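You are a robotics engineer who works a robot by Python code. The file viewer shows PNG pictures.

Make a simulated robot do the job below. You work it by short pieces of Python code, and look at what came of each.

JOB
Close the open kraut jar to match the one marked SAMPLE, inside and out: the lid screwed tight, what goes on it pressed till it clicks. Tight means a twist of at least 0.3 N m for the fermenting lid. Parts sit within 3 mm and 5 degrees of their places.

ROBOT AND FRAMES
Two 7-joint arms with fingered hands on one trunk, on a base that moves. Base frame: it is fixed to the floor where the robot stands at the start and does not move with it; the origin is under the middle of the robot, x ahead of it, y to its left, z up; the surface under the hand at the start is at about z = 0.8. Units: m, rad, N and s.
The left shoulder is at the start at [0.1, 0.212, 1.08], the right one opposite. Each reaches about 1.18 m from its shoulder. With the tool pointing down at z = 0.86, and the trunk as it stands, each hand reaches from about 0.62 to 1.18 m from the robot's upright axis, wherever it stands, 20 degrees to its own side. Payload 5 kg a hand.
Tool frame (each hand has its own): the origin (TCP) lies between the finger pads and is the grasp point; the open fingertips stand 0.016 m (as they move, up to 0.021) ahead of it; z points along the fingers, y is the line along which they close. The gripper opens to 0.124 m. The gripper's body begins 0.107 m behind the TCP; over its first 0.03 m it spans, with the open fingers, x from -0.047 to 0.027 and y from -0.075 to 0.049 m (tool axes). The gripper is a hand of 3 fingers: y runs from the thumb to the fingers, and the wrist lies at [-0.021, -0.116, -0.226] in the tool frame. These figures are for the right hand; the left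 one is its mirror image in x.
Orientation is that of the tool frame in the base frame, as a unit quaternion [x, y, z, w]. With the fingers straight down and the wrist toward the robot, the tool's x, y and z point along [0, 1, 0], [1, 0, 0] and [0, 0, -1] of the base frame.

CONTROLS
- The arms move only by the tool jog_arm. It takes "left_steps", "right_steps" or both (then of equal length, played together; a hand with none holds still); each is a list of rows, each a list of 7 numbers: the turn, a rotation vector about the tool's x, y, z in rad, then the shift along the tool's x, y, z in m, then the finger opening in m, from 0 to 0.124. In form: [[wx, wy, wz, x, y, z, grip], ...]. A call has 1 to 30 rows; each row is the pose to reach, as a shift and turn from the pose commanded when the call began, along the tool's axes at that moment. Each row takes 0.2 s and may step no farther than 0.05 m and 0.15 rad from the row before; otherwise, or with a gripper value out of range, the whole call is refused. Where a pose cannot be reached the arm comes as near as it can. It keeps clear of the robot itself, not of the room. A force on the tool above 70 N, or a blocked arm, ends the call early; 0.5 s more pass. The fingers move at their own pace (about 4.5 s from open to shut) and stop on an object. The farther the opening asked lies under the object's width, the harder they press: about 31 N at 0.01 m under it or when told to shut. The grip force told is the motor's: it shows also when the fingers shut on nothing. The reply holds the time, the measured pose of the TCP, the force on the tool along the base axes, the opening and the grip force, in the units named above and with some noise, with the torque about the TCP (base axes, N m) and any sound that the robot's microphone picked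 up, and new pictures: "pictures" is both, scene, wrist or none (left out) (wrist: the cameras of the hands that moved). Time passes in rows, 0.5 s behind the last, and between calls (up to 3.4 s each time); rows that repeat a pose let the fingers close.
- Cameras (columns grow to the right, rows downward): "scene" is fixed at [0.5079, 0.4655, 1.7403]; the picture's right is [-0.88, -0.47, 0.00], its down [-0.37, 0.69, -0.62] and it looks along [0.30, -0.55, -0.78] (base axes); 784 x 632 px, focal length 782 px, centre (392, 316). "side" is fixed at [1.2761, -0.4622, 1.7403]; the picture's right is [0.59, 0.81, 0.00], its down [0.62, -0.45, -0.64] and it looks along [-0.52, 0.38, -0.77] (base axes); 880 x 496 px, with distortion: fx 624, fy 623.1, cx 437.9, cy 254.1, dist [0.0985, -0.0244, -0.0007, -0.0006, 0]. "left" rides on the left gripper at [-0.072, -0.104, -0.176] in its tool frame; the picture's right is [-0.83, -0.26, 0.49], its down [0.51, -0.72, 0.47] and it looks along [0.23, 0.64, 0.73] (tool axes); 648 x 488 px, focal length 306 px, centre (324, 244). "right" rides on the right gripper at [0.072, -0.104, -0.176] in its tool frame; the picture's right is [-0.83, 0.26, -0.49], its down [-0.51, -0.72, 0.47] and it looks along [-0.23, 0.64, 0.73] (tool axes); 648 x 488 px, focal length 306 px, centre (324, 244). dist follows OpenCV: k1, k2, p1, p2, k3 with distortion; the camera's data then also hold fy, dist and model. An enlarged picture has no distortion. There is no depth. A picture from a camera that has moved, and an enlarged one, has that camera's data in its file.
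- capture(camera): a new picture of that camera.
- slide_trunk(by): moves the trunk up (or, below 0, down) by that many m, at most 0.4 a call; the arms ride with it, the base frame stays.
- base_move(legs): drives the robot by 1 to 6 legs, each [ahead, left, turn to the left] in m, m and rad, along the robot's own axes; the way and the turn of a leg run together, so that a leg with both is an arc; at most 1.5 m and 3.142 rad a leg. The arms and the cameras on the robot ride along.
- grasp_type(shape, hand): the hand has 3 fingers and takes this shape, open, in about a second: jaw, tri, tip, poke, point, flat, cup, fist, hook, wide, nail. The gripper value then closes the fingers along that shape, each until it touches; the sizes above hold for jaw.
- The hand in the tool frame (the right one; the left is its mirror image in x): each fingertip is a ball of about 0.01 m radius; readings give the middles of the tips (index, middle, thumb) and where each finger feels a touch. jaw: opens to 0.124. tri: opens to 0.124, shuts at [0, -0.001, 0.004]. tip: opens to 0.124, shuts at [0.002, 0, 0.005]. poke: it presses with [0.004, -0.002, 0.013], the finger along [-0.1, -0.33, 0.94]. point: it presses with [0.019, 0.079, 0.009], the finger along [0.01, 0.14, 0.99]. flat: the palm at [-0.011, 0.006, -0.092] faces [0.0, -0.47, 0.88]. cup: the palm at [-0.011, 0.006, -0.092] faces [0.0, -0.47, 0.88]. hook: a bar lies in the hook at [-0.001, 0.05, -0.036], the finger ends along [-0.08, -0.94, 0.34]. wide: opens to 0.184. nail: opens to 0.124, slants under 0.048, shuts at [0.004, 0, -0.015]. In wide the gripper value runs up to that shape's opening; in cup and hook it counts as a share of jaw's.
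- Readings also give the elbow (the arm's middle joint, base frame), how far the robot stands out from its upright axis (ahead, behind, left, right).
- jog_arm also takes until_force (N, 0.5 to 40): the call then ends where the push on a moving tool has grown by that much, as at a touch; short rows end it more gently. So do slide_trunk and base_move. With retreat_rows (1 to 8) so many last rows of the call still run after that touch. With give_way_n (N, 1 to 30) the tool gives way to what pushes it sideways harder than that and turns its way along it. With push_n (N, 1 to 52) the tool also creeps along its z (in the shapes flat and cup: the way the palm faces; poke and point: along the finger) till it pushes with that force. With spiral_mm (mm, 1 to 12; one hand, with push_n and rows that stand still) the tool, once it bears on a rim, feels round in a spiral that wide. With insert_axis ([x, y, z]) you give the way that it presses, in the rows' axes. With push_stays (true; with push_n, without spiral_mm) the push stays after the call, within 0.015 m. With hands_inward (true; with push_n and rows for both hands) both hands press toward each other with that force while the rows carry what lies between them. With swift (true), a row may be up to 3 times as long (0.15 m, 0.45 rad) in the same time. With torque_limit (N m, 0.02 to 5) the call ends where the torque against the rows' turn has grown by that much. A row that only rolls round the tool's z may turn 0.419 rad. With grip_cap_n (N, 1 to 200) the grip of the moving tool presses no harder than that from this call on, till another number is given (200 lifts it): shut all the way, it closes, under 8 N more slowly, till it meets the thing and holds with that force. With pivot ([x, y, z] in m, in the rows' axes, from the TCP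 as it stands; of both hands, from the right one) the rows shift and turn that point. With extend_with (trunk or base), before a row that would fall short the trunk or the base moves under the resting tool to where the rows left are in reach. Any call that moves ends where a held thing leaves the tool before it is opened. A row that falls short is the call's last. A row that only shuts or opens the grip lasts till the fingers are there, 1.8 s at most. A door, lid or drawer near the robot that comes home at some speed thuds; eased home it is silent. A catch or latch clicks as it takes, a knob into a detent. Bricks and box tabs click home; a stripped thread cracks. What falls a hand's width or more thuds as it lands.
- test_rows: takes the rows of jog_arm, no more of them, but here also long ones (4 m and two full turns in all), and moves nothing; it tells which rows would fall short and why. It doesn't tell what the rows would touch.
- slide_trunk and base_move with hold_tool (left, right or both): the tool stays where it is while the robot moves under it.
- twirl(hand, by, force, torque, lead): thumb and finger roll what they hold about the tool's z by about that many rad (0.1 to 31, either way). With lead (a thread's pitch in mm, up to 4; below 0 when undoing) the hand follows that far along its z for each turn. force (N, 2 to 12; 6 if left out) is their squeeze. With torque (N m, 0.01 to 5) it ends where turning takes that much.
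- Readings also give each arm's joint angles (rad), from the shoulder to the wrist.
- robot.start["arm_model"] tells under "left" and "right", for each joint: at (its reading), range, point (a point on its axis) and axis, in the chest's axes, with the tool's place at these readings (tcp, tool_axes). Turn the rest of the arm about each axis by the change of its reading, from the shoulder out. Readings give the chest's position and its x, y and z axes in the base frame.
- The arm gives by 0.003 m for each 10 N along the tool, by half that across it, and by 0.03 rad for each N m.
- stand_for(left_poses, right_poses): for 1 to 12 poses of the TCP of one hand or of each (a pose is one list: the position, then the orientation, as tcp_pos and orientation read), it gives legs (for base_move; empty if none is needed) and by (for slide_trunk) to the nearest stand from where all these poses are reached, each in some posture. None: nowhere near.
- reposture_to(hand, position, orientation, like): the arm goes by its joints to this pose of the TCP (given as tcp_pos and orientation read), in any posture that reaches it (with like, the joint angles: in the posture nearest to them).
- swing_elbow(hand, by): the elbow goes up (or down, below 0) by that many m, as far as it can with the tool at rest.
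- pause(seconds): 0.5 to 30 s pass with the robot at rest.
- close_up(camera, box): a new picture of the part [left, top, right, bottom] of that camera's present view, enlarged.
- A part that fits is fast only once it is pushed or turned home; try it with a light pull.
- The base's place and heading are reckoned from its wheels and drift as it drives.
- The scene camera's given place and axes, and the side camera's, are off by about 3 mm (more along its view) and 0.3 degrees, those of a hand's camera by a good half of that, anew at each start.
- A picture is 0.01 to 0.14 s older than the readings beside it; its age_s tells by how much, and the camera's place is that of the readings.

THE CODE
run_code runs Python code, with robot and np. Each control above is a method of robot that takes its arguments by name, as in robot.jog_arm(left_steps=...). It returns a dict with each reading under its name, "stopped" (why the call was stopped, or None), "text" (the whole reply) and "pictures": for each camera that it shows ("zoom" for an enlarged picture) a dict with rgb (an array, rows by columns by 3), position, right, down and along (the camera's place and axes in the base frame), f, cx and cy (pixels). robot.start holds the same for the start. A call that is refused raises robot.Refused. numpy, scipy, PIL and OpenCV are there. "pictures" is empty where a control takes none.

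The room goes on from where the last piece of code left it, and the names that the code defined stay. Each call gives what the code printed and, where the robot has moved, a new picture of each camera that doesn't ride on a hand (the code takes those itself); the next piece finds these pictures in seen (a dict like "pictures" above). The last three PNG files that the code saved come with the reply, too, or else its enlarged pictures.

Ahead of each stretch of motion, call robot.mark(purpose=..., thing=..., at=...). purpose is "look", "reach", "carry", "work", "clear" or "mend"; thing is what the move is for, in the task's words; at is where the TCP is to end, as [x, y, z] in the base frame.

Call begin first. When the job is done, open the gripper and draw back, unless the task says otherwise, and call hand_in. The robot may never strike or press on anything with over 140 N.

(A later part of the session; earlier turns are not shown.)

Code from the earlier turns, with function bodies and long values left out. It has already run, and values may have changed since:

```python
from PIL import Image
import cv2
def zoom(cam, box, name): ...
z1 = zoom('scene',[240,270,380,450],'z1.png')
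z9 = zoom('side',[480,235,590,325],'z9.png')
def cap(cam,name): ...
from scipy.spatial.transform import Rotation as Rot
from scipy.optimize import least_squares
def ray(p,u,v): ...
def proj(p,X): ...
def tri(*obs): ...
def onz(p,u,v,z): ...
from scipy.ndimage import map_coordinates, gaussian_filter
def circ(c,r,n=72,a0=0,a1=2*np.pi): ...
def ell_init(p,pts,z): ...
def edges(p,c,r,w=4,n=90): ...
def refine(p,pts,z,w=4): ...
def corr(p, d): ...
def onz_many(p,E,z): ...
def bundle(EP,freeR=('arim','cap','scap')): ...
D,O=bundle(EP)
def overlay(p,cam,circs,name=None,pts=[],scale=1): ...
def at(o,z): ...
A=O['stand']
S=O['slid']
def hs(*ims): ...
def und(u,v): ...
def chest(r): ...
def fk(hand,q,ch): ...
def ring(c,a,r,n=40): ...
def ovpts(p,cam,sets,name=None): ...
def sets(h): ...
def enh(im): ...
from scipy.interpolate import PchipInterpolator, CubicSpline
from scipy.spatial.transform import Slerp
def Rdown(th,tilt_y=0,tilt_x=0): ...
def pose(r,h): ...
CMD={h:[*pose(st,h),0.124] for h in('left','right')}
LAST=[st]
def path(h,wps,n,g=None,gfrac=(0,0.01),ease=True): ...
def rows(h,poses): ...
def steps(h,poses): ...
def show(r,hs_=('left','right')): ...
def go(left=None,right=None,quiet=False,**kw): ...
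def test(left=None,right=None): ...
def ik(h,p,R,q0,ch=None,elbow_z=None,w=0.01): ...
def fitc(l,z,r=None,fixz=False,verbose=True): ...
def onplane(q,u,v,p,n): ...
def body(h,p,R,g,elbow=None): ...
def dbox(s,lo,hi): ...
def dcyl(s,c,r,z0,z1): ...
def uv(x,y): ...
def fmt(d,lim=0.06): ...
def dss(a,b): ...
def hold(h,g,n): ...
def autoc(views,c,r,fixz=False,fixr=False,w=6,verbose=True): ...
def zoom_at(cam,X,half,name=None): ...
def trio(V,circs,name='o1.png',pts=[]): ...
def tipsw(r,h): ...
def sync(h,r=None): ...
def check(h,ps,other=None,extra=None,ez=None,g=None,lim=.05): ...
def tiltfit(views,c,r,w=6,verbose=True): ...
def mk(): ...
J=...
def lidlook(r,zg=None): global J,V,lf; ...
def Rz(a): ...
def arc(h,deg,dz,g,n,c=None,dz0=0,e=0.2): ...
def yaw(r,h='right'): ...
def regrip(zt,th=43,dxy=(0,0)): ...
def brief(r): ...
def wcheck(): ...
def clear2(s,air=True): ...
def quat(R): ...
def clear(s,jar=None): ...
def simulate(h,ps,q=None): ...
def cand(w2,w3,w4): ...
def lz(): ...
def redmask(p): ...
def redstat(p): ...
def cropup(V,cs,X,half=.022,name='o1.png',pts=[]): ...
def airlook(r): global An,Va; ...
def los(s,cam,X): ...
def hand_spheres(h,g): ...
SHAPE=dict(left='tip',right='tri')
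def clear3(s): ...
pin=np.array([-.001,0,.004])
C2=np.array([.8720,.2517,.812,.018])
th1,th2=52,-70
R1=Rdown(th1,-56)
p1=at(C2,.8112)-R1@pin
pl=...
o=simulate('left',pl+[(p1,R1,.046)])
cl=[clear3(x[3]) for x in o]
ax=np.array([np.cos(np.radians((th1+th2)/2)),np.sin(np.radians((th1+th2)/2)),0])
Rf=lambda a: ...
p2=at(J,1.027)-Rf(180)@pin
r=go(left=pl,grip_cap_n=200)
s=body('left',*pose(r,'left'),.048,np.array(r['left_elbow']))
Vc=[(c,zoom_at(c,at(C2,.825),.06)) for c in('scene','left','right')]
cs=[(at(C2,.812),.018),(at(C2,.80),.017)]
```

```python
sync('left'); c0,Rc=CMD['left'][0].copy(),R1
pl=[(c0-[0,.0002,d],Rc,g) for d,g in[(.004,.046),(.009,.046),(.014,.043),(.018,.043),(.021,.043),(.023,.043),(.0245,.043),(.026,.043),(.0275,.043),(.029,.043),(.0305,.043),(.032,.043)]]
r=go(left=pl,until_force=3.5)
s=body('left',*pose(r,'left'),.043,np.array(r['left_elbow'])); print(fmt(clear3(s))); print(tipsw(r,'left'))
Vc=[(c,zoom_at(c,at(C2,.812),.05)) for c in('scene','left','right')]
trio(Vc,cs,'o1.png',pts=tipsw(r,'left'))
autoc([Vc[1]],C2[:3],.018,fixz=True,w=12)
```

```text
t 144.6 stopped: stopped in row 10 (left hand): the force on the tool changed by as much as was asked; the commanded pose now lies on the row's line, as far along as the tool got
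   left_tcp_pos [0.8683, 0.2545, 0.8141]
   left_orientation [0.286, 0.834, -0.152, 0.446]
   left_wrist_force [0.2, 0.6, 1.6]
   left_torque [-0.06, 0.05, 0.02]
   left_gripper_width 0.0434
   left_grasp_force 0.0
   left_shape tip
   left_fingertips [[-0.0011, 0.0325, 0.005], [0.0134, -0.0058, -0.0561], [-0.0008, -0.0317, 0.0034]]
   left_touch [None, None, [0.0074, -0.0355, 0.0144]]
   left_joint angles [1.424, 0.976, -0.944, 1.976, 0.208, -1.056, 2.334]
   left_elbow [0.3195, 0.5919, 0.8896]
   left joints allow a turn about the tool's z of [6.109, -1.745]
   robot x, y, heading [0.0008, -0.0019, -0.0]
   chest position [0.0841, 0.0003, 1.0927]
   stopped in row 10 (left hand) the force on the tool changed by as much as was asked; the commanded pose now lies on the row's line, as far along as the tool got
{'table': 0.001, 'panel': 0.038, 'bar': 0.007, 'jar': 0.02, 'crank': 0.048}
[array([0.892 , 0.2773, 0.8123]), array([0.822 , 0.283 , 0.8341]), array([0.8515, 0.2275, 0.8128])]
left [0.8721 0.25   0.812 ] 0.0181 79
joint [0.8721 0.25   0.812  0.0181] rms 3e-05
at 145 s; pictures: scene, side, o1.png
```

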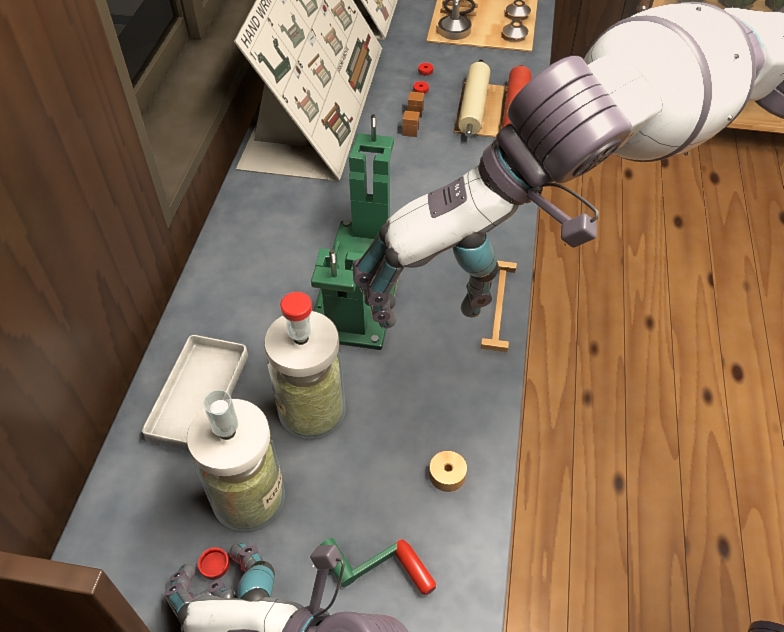

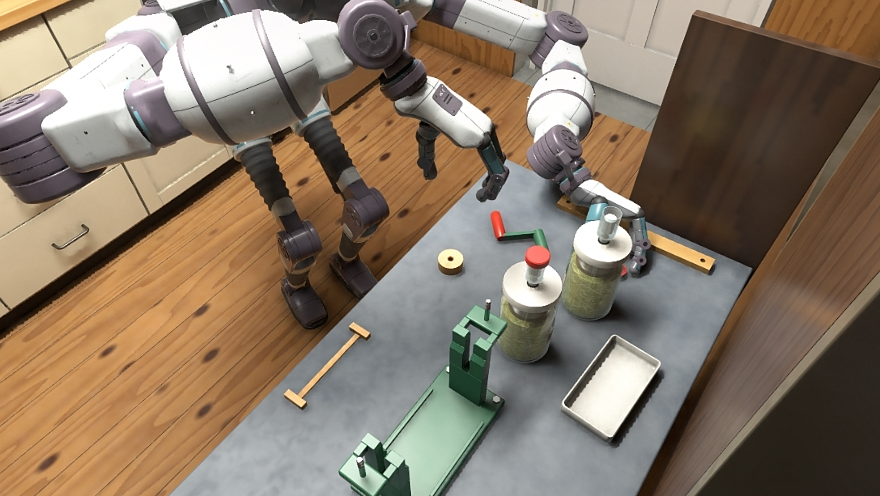

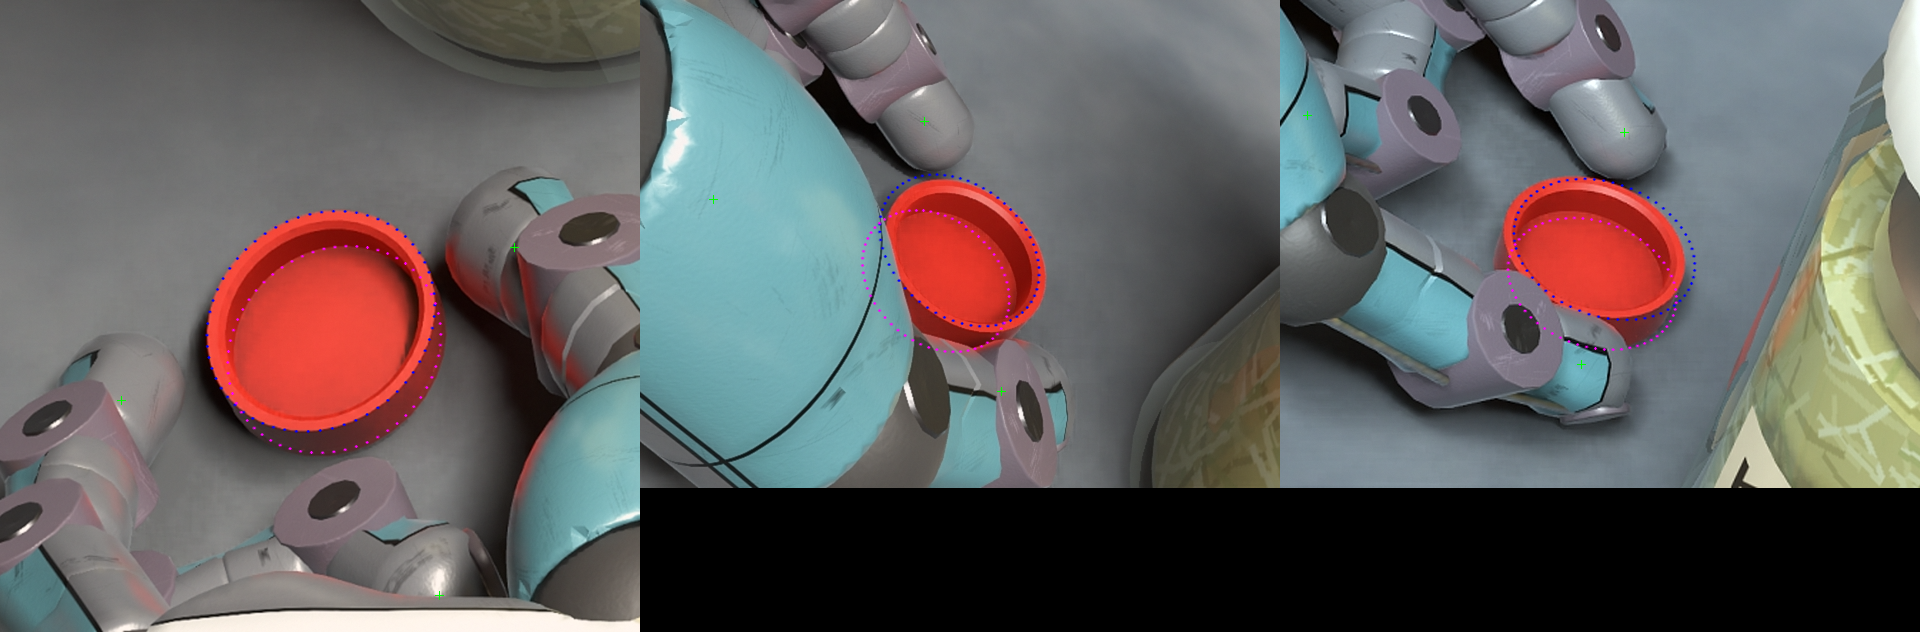

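```python
zh=np.array([np.cos(np.radians(th1-90)),np.sin(np.radians(th1-90)),0])
c0,Rc=CMD['left'][0].copy(),CMD['left'][1]
Rg=Rot.from_rotvec(-zh*np.radians(2.0)).as_matrix()@Rc; cg=c0+[0,0,-.0015]+.0003*zh
r=go(left=[(cg,Rg,.040),(cg,Rg,.026),(cg,Rg,.026)],grip_cap_n=7)
p_,R_=pose(r,'left'); print(tipsw(r,'left'),[None if t is None else p_+R_@np.array(t) for t in r.get('left_touch',[])])
k0=lz(); Vc=[(c,zoom_at(c,at(C2,.812),.05)) for c in('scene','left')]
a=autoc([Vc[0]],C2[:3],.018,fixz=True,w=12); b=autoc([Vc[1]],C2[:3],.018,fixz=True,w=12)
rt=R_.T@(b[:3]-p_); print('rim centre in tool',rt,R_.T@(a[:3]-p_)); nt=R_.T@np.array([0,0,1.])
r=go(left=[(cg+[0,0,d],Rg,.026) for d in(.002,.006,.010)])
p_,R_=pose(r,'left'); k1=lz(); print(redstat(k0),redstat(k1)); Image.fromarray(hs(k0['rgb'],k1['rgb'])).save('o2.png')
g=p_+R_@rt; Vc=[(c,zoom_at(c,g,.045)) for c in('scene','left','right')]; trio(Vc,[(g,.018),(g-[0,0,.012],.017)],'o1.png',pts=tipsw(r,'left'))
```

```text
t 145.8 stopped: None
   left_tcp_pos [0.869, 0.2539, 0.8128]
   left_orientation [0.279, 0.837, -0.164, 0.441]
   left_wrist_force [0.0, 0.0, 3.4]
   left_mean force [0.48, 0.37, 2.83]
   left_torque [-0.03, -0.02, 0.05]
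   left_gripper_width 0.035
   left_grasp_force 7.0
   left_shape tip
   left_fingertips [[-0.0018, 0.0247, 0.0046], [0.0137, -0.0048, -0.0674], [-0.0011, -0.0263, 0.0023]]
   left_touch [[0.0012, 0.0196, 0.0084], None, [0.0004, -0.0186, 0.006]]
   left_joint angles [1.428, 0.976, -0.939, 1.969, 0.244, -1.052, 2.33]
   left_elbow [0.3225, 0.5911, 0.8947]
   left joints allow a turn about the tool's z of [6.109, -1.745]
   robot x, y, heading [0.0008, -0.0019, -0.0]
   chest position [0.0839, 0.0003, 1.0927]
[array([0.8879, 0.2704, 0.811 ]), array([0.8162, 0.2896, 0.8391]), array([0.8549, 0.2316, 0.8132])] [array([0.8859, 0.2654, 0.8066]), None, array([0.8613, 0.2362, 0.8097])]
scene [0.8728 0.2523 0.812 ] 0.018 73
joint [0.8728 0.2523 0.812  0.018 ] rms 3e-05
left [0.8715 0.2511 0.812 ] 0.018 57
joint [0.8715 0.2511 0.812  0.018 ] rms 4e-05
rim centre in tool [-0.0014 -0.0007  0.0035] [-0.0016  0.001   0.0037]
t 146.8 stopped: None
   left_tcp_pos [0.8694, 0.2554, 0.8221]
   left_orientation [0.278, 0.838, -0.164, 0.439]
   left_wrist_force [0.0, 0.6, 0.2]
   left_torque [0.03, 0.0, 0.01]
   left_gripper_width 0.032
   left_grasp_force 3.3
   left_shape tip
   left_fingertips [[-0.0018, 0.0247, 0.0046], [0.0129, -0.0049, -0.067], [0.0002, -0.027, 0.0036]]
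   left_touch [[-0.0006, 0.0176, 0.0048], None, [0.0004, -0.0178, 0.0045]]
   left_joint angles [1.438, 0.977, -0.932, 1.974, 0.264, -1.063, 2.318]
   left_elbow [0.3238, 0.5915, 0.8965]
   left joints allow a turn about the tool's z of [6.283, -1.745]
   robot x, y, heading [0.0008, -0.0019, -0.0]
   chest position [0.0842, 0.0004, 1.0927]
(array([  207,   156,   200,   186, 27715], dtype=int32), array([303.8, 251.9])) (array([  208,   159,   198,   185, 27556], dtype=int32), array([304.1, 254.8]))
at 147 s; pictures: scene, side, o2.png, o1.png
```

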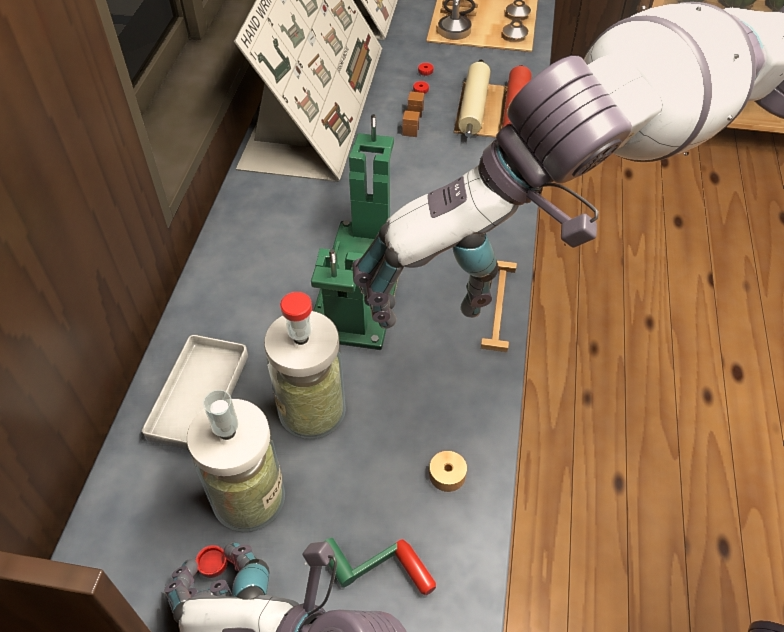

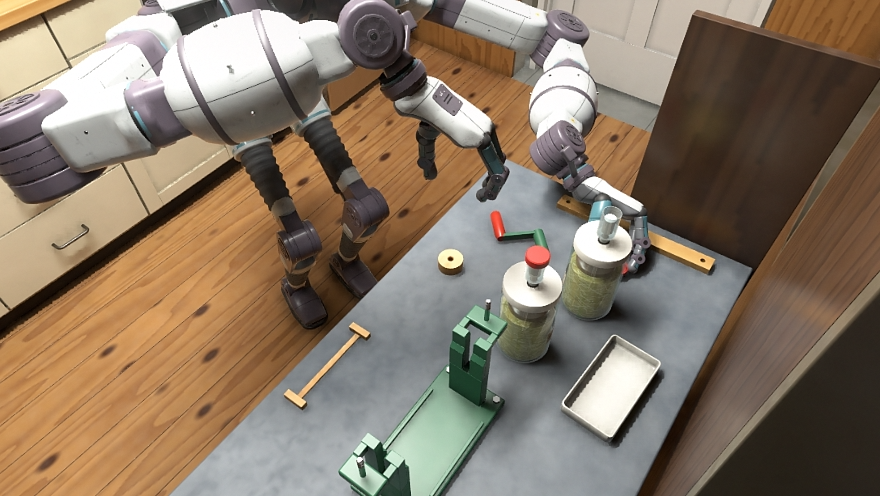

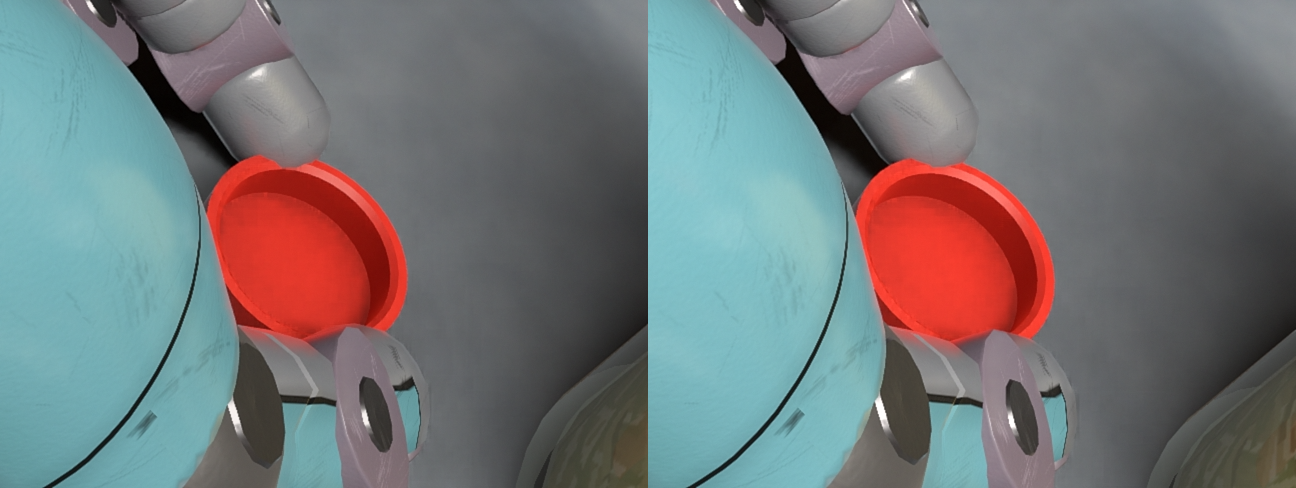

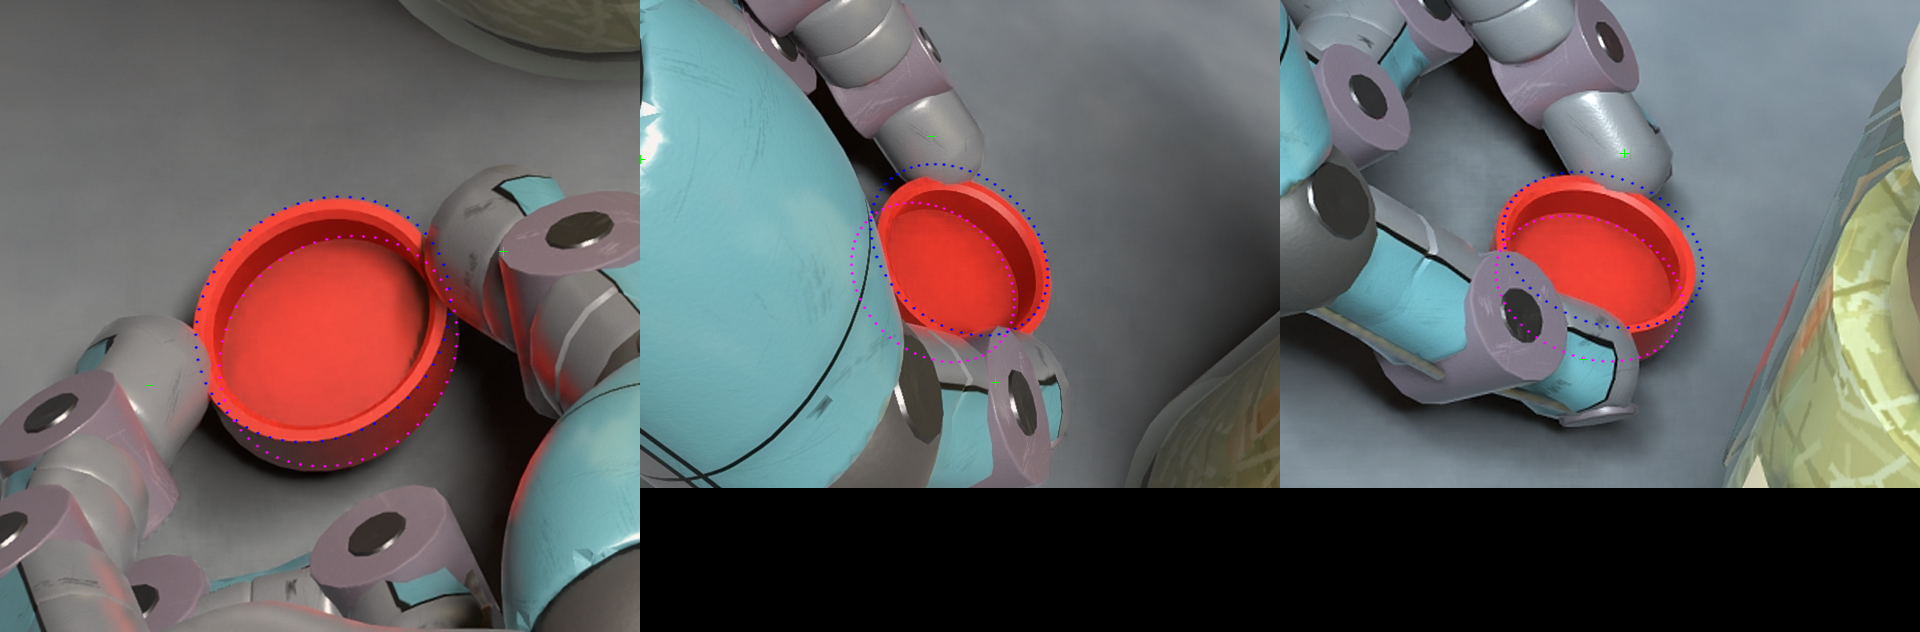

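```python
sync('left'); pL,RL,_=CMD['left']; rt=np.array([-.0013,0,.004]); CMD['left'][2]=.024
Rf=lambda a: Rot.from_rotvec(ax*np.radians(a)).as_matrix()@RL
p2=at(J,1.046)-Rf(180)@rt; print('cap mouth points',Rf(180)@nt)
pf=path('left',[(pL+[-.005,.001,.035],Rf(3)),(np.array([.82,.24,.95]),Rf(60)),(np.array([.825,.20,1.045]),Rf(140)),(p2+[-.018,.006,.014],Rf(177)),(p2,Rf(180))],30,ease=False)
# mild easing
def ease_resample(ps,start,n,e=.3):
    P=np.array([start[0]]+[p for p,_,_ in ps]); RR=Rot.from_matrix(np.array([start[1]]+[R for _,R,_ in ps])); s=np.linspace(0,1,len(P))
    t=np.arange(1,n+1)/n; t=np.clip(t-e*np.sin(2*np.pi*t)/(2*np.pi),0,1); f=PchipInterpolator(s,P); sl=Slerp(s,RR)
    return [(f(x),sl(x).as_matrix(),ps[-1][2]) for x in t]
pf=ease_resample(pf,CMD['left'],30,.33)
o=simulate('left',[(p,R,.036) for p,R,g in pf]+[(p2-[0,0,.021],Rf(180),.036)]); cl=[clear3(x[3]) for x in o]
sr=body('right',*pose(LAST[0],'right'),.07,np.array(LAST[0]['right_elbow']))
print(steps('left',pf),o[-1][0].round(2),o[-1][2],'err',max(x[1] for x in o).round(4),'other',min(dss(x[3],sr) for x in o))
for k in('jar','lock','panel','table','crank','sample'): print('   ',k,[int(1000*min(c[k],.099)) for c in cl])
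```

```text
cap mouth points [ 0.0045 -0.0009 -1.    ]
(np.float64(0.0247), 0.143) [ 2.13  0.87 -1.85  1.93 -1.   -1.04  0.4 ] [0.4346 0.5544 1.0464] err 0.0 other 0.07554641733531697
    jar [23, 25, 27, 29, 31, 34, 37, 41, 44, 46, 48, 44, 43, 45, 47, 47, 48, 51, 55, 59, 62, 65, 66, 65, 64, 60, 54, 48, 38, 21, 8]
    lock [75, 68, 66, 64, 65, 67, 69, 73, 76, 78, 79, 73, 66, 60, 53, 48, 44, 41, 40, 39, 37, 36, 34, 30, 27, 23, 20, 18, 14, 6, 1]
    panel [36, 37, 40, 43, 47, 52, 59, 68, 79, 92, 99, 99, 99, 99, 99, 99, 99, 99, 99, 99, 99, 99, 99, 99, 99, 99, 99, 99, 99, 99, 99]
    table [33, 47, 57, 65, 73, 80, 87, 93, 98, 99, 99, 99, 99, 99, 99, 99, 99, 98, 88, 80, 73, 67, 64, 62, 61, 62, 63, 65, 65, 55, 34]
    crank [66, 73, 76, 79, 81, 84, 86, 89, 92, 95, 99, 99, 99, 99, 99, 99, 90, 78, 68, 60, 53, 47, 44, 42, 41, 42, 43, 45, 45, 35, 14]
    sample [99, 99, 99, 99, 99, 99, 99, 99, 99, 99, 99, 99, 99, 99, 99, 99, 99, 99, 99, 99, 99, 99, 99, 99, 91, 83, 74, 67, 57, 41, 37]
at 147 s; pictures: none, as the robot has not moved
```

```python
robot.mark(purpose='mend',thing='red cap of the airlock',at=p2.tolist())
r=go(left=pf,grip_cap_n=9)
p_,R_=pose(r,'left'); k2=lz(); print(redstat(k1),redstat(k2)); Image.fromarray(hs(k1['rgb'],k2['rgb'])).save('o2.png')
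g=p_+R_@rt; print(g,R_@nt)
Vc=[(c,zoom_at(c,at(J,1.04),.04)) for c in('scene','side','right')]
cropup(Vc,[(g+[0,0,.012],.0165),(g,.018),(at(J,1.033),.015)],at(J,1.04),half=.035)
```

```text
t 153.5 stopped: None
   left_tcp_pos [0.8813, 0.1569, 1.045]
   left_orientation [0.46, 0.094, 0.871, -0.143]
   left_wrist_force [-0.9, -0.6, 0.6]
   left_torque [-0.01, 0.02, 0.02]
   left_gripper_width 0.0332
   left_grasp_force 3.9
   left_shape tip
   left_fingertips [[-0.0018, 0.0247, 0.0046], [0.0135, -0.0027, -0.0667], [-0.0018, -0.0275, 0.0034]]
   left_touch [[-0.0007, 0.0161, 0.0053], None, [0.0, -0.018, 0.0036]]
   left_joint angles [2.171, 0.874, -1.848, 1.951, -0.963, -1.028, 0.38]
   left_elbow [0.4326, 0.5566, 1.0587]
   left joints allow a turn about the tool's z of [2.618, -2.967]
   robot x, y, heading [0.0007, -0.0019, -0.0]
   chest position [0.0833, -0.0013, 1.092]
(array([  208,   159,   198,   185, 27556], dtype=int32), array([304.1, 254.8])) (array([ 208,  161,   55,   74, 2298], dtype=int32), array([238. , 200.1]))
[0.8851 0.1583 1.0462] [ 0.0033 -0.0028 -1.    ]
at 153 s; pictures: scene, side, o2.png, o1.png
```

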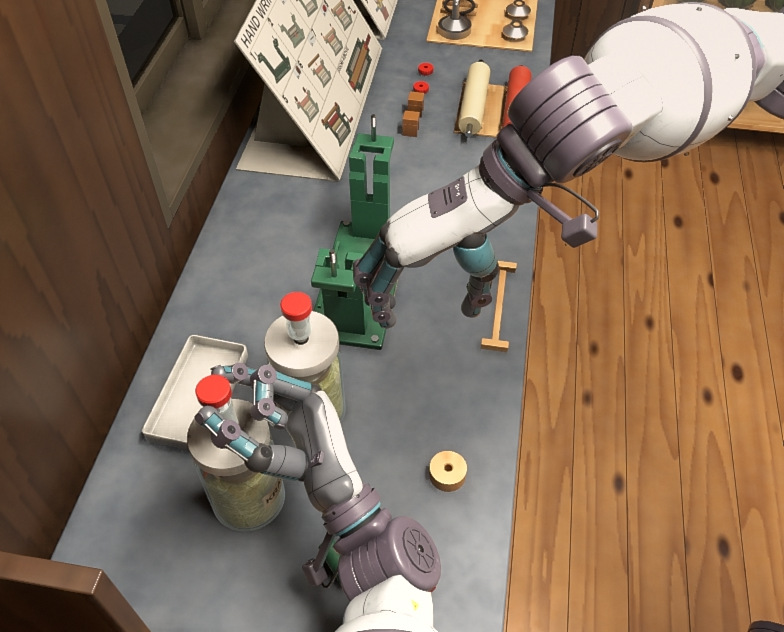

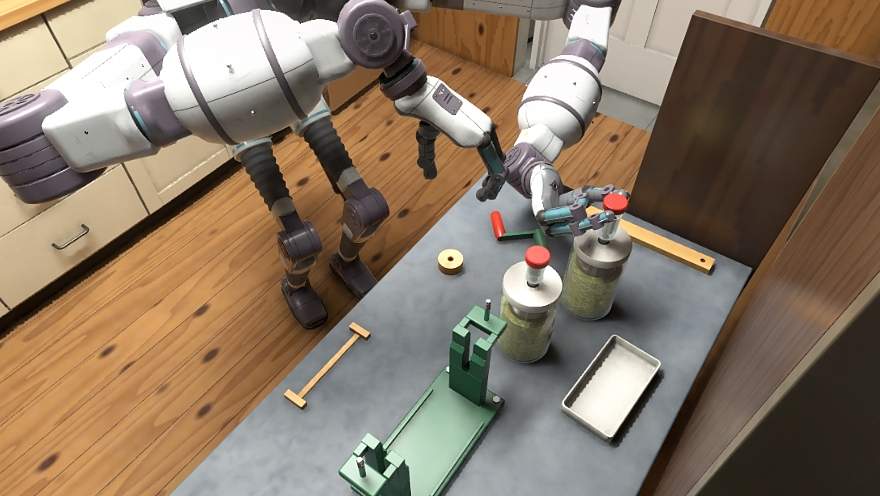

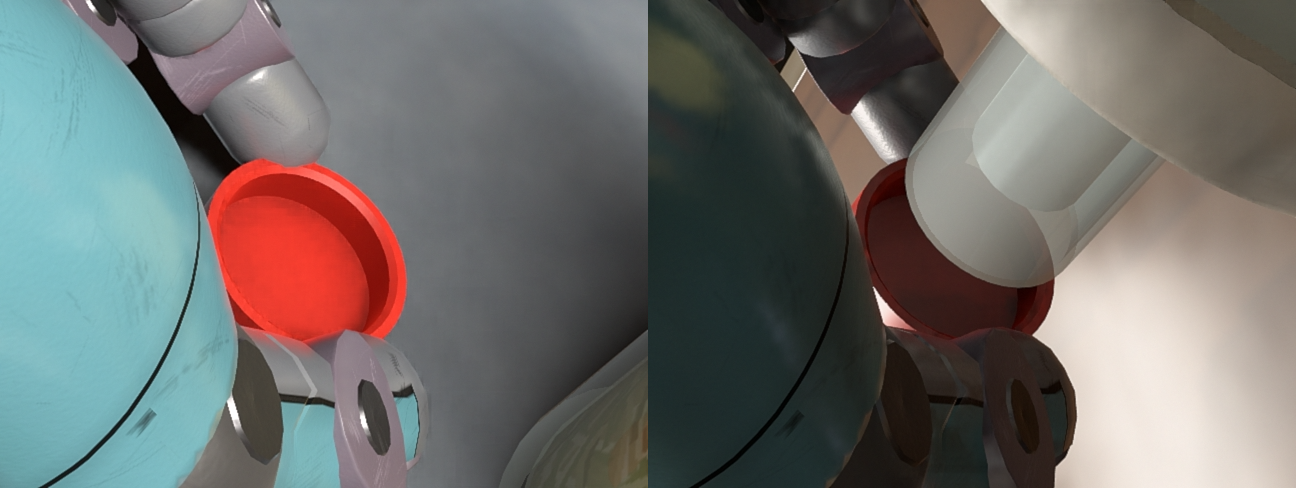

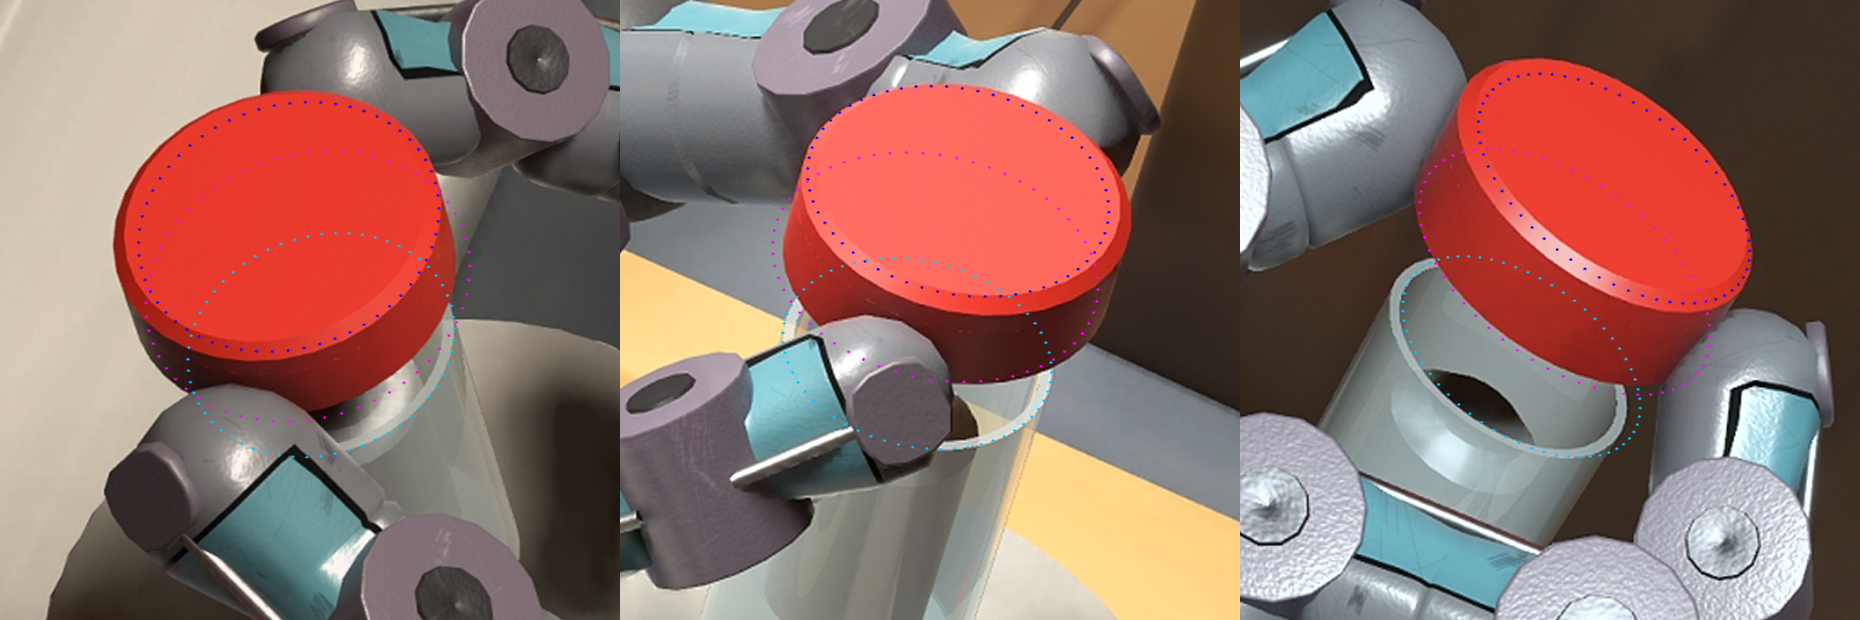

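```python
def capfit(views,c0,verbose=True):
    Es=[]
    for cam,p in views:
        a=p['rgb'].astype(float); red=(a[...,0]-np.maximum(a[...,1],a[...,2]))/(a[...,0]+8)
        m=cv2.morphologyEx((gaussian_filter(red,.8)>.42).astype(np.uint8),cv2.MORPH_OPEN,np.ones((5,5)))
        m&=(np.abs(a[...,1]-a[...,2])<25).astype(np.uint8)
        q=corr(p,D[cam]); u=proj(q,c0)[0].astype(int); n,lab=cv2.connectedComponents(m); m=(lab==lab[u[1],u[0]]).astype(np.uint8)
        m4=cv2.resize(m,None,fx=4,fy=4,interpolation=cv2.INTER_NEAREST)
        cn=max(cv2.findContours(m4,cv2.RETR_EXTERNAL,cv2.CHAIN_APPROX_NONE)[0],key=len)[:,0,:]
        Es.append((q,(cn[::max(1,len(cn)//200)]+.5)/4))
    M=np.r_[circ([0,0,0],.0165,90),circ([0,0,-.0015],.018,90),circ([0,0,-.012],.018,90)]
    from scipy.spatial import ConvexHull
    def f(x):
        X=Rot.from_rotvec([-x[4],x[3],0]).apply(M)+x[:3]; out=[]
        for q,E in Es:
            eq=ConvexHull(proj(q,X)).equations; out.append((E@eq[:,:2].T+eq[:,2]).max(1)*np.linalg.norm(c0-q['position'])/q['f']*1000)
        return np.concatenate(out)
    s=least_squares(f,np.r_[c0,0,0],x_scale=[.001]*3+[.03]*2,loss='soft_l1',f_scale=.2); s=least_squares(f,s.x,x_scale=[.001]*3+[.03]*2,loss='cauchy',f_scale=.12)
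    print('cap top',s.x[:3],'lean',np.degrees(s.x[3:]).round(1),'median mm',np.median(np.abs(s.fun)).round(3)); return s.x
cf=capfit(Vc[:2],g+[.001,0,.012])
sf=capfit([('scene',z1),('side',z9)],at(S,1.037))
V=[(c,zoom_at(c,at(J,.97),.06)) for c in('scene','side')]; lf=tiltfit(V,at(J,.9677),.0451,w=6)
```

```text
cap top [0.8864 0.1585 1.0592] lean [-0.5 -0.5] median mm 0.115
cap top [0.8842 0.0062 1.037 ] lean [-0.2  0.3] median mm 0.113
scene [0.8862 0.1582 0.9677] 0.0451 52
side [0.8861 0.1583 0.9677] 0.0451 56
centre [0.8862 0.1583 0.9678] lean deg [ 0.1 -0. ] rms 6e-05
at 153 s; pictures: 318_zoom.png, 319_zoom.png
```

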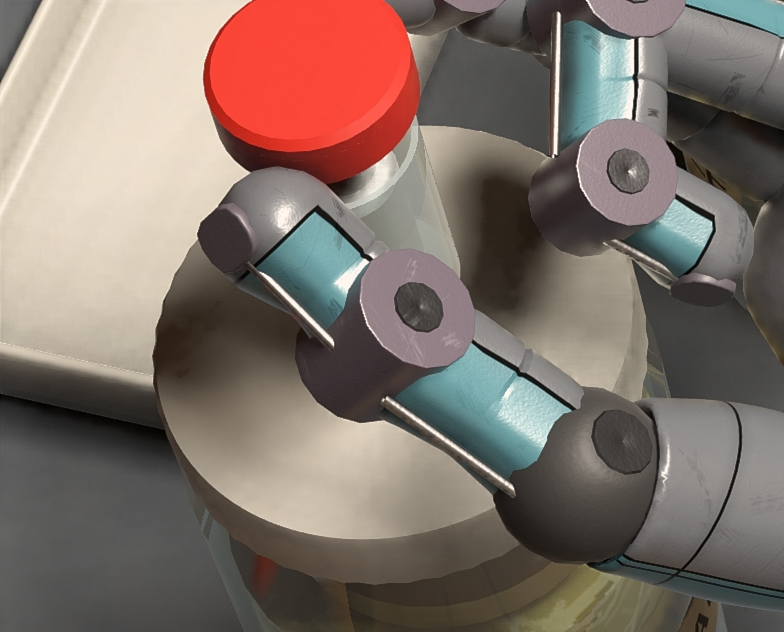

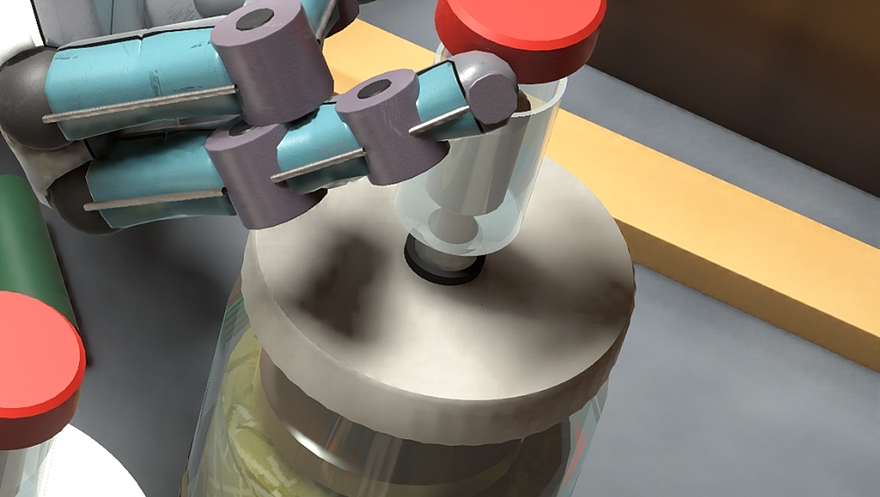

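```python
robot.mark(purpose='carry',thing='red cap of the airlock',at=(p_-[0,0,.022]).tolist())
sync('left'); c0,Rc=CMD['left'][0].copy(),CMD['left'][1]; dxy=at(lf[:2]-cf[:2],0)
r=go(left=[(c0+dxy-[0,0,d],Rc,.024) for d in(.003,.007,.0105,.0122)],quiet=True); brief(r)
def caplook(z):
    global cf,Vc
    Vc=[(c,zoom_at(c,at(J,1.035),.04)) for c in('scene','side','right')]
    cf=capfit(Vc[:2],at(J,z)); cropup(Vc,[(at(J,1.037),.0165),(at(J,1.025),.018)],at(J,1.03),half=.035)
caplook(1.047)
off=lf[:2]-cf[:2]; print('off',off)
if np.linalg.norm(off)<.0016 and not r['stopped']:
    c1=CMD['left'][0]+at(off*.8,0); tot=cf[2]-1.037
    ds=list(np.arange(.0005,tot+.0004,.00125))
    r=go(left=[(c1-[0,0,d],Rc,.024) for d in ds],until_force=2.8); caplook(1.039)
```

```text
t 154.6 None yaw 30.0 []
   right [0.7272, -0.0254, 1.0864] F [0.5, -0.1, 0.4] T [-0.01, 0.02, -0.02] w 0.0693 0.1 elbow [0.4672, -0.4964, 1.1992]
   left [0.8808, 0.1551, 1.0331] F [0.7, -0.7, 0.2] T [-0.01, -0.02, 0.01] w 0.0332 4.0 elbow [0.4354, 0.5546, 1.0504]
cap top [0.8859 0.1575 1.046 ] lean [-0.5 -0.9] median mm 0.083
off [0.0002 0.0008]
t 156.7 stopped: stopped in row 8 (left hand): the held thing left the tool; the commanded pose is now the measured one
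   left_tcp_pos [0.8829, 0.156, 1.0229]
   left_orientation [0.461, 0.094, 0.871, -0.143]
   left_wrist_force [0.6, 0.7, 1.2]
   left_torque [0.06, -0.03, -0.03]
   left_gripper_width 0.0306
   left_grasp_force 3.8
   left_shape tip
   left_fingertips [[-0.0018, 0.0227, 0.0047], [0.0121, -0.0029, -0.0688], [0.0011, -0.0233, 0.0024]]
   left_touch [[0.0018, 0.0165, 0.0061], None, [0.0004, -0.0155, 0.0031]]
   left_joint angles [2.136, 0.866, -1.855, 1.934, -1.002, -1.045, 0.4]
   left_elbow [0.4374, 0.5533, 1.049]
   left joints allow a turn about the tool's z of [2.618, -2.967]
   robot x, y, heading [0.0008, -0.0019, -0.0]
   chest position [0.0849, -0.0009, 1.0927]
   stopped in row 8 (left hand) the held thing left the tool; the commanded pose is now the measured one
cap top [0.8875 0.153  1.0424] lean [  4.2 -19.3] median mm 0.692
at 157 s; pictures: scene, side, o1.png
```

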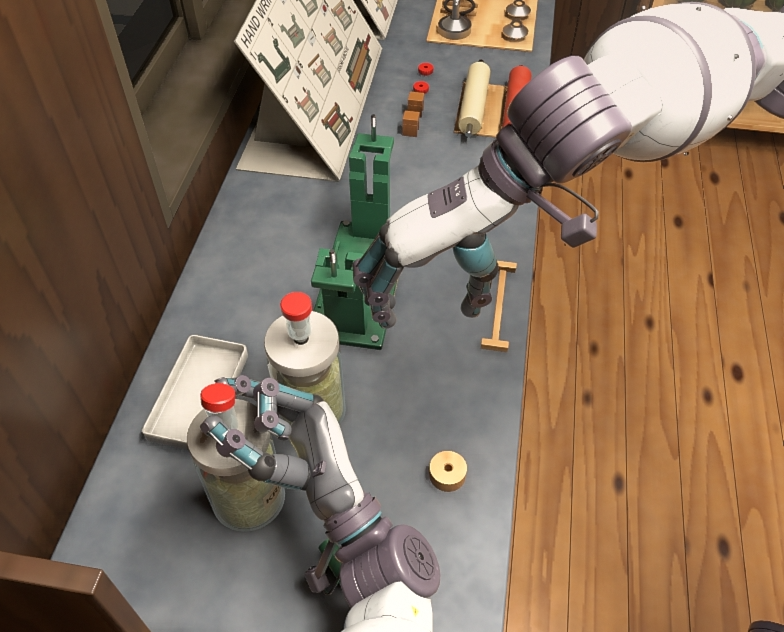

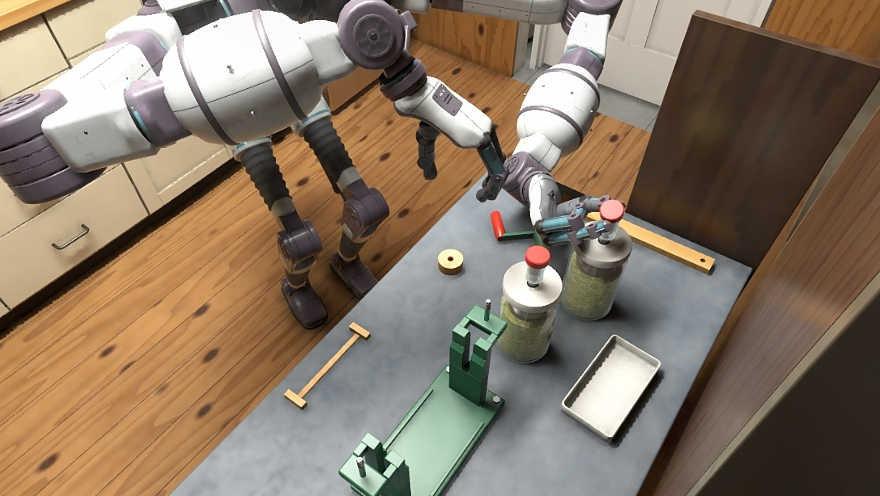

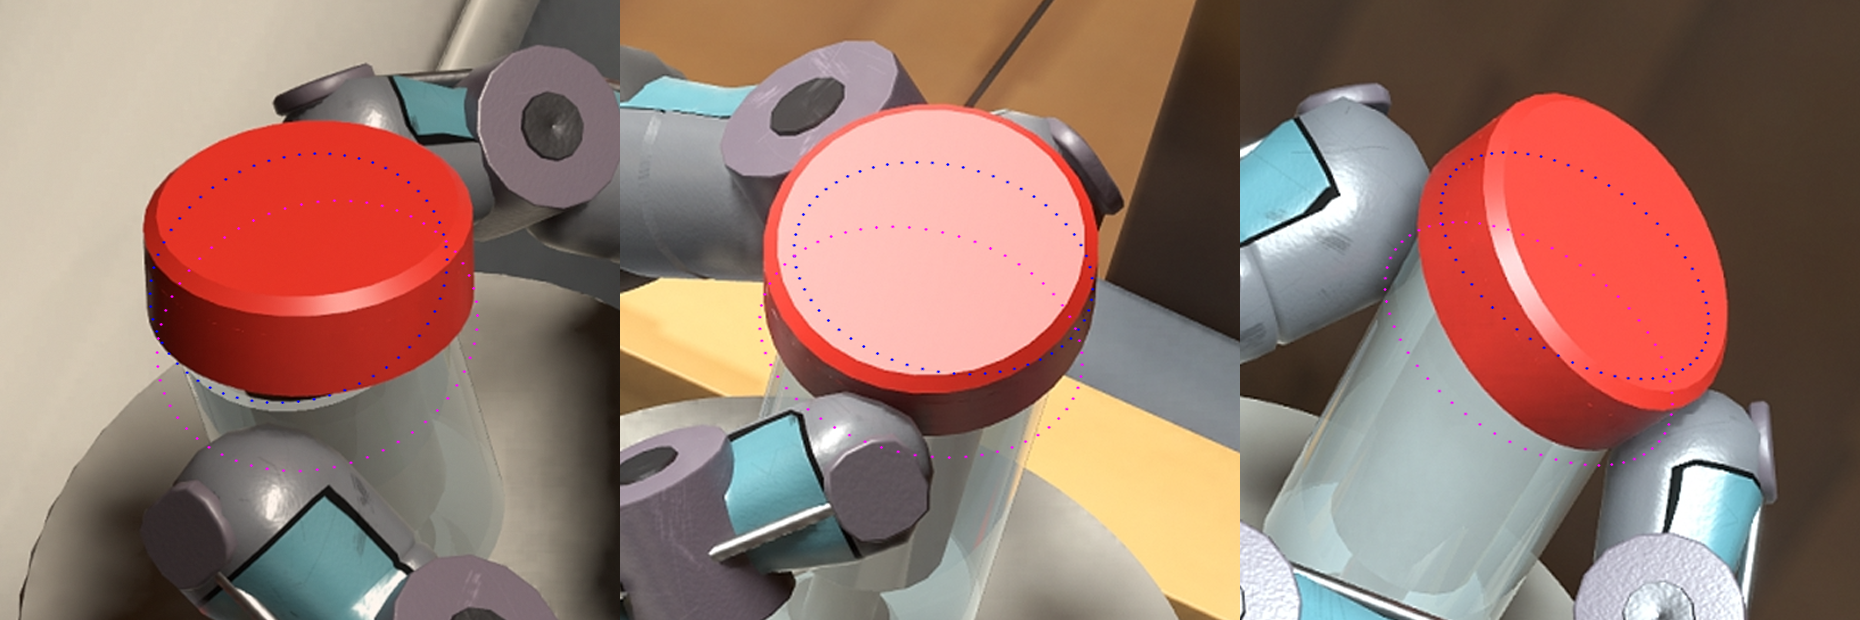

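```python
def fixpink(p):
    q=dict(p); a=p['rgb'].astype(int).copy(); m=(a[...,0]>235)&(a[...,0]-a[...,1]>35)&(np.abs(a[...,1]-a[...,2])<16); a[m]=[255,60,55]; q['rgb']=a.astype(np.uint8); return q
cf=capfit([Vc[0],('side',fixpink(Vc[1][1]))],cf[:3])
Rcap=Rot.from_rotvec([-cf[4],cf[3],0]); n=Rcap.apply([0,0,1.]); bc=cf[:3]-.012*n; dh=-n*[1,1,0]; dh/=np.linalg.norm(dh); e=np.cross(np.cross(n,dh),n); e/=np.linalg.norm(e)
print('tilt',np.degrees(np.arccos(n[2])),'high side dir',dh,'bottom centre rel',bc-at(J,1.033))
for nm,X in dict(hi_out=bc+.018*e,hi_in=bc+.0153*e,lo_in=bc-.0153*e,lo_out=bc-.018*e,lo_ceiling=bc-.0153*e+.008*n).items(): v=X-at(J,1.033); print(nm,round(v@dh*1000,1),round(v[2]*1000,1))
p_,R_=pose(LAST[0],'left'); print([(t-at(J,1.033)).round(4) for t in tipsw(LAST[0],'left')],[None if t is None else (p_+R_@np.array(t)-at(J,1.033)).round(4) for t in LAST[0]['left_touch']])
V=[(c,zoom_at(c,at(J,.97),.06)) for c in('scene','side')]; lf=tiltfit(V,at(J,.9677),.0451,w=6)
k3=lz(); Image.fromarray(cv2.resize(enh(k3['rgb']),None,fx=2,fy=2,interpolation=cv2.INTER_CUBIC)).save('o2.png')
# inner shape of the cap, from the picture taken while it lay open side up
q=corr(k0,D['left']); cs=[(b[:3],.018),(b[:3],.0163),(b[:3]-[0,0,.001],.0153),(b[:3]-[0,0,.008],.0153)]
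overlay(k0,'left',cs,'o1.png',scale=2);
```

```text
cap top [0.8865 0.1538 1.0444] lean [  4.3 -19.6] median mm 0.087
tilt 20.072012543054473 high side dir [-0.2166  0.9763 -0.    ] bottom centre rel [-0.0006 -0.0005  0.0001]
hi_out 16.6 6.3
hi_in 14.0 5.3
lo_in -14.7 -5.2
lo_out -17.2 -6.1
lo_ceiling -17.5 2.4
[array([ 0.009 , -0.022 , -0.0082]), array([-0.0641, -0.0218, -0.0385]), array([-0.0098,  0.0202, -0.0086])] [array([ 0.006 , -0.0163, -0.0047]), None, array([-0.0063,  0.0132, -0.0085])]
scene [0.8863 0.1583 0.9677] 0.045 55
side [0.8861 0.1583 0.9677] 0.0451 67
centre [0.8862 0.1583 0.9678] lean deg [0.1 0. ] rms 8e-05
at 157 s; pictures: o2.png, o1.png
```

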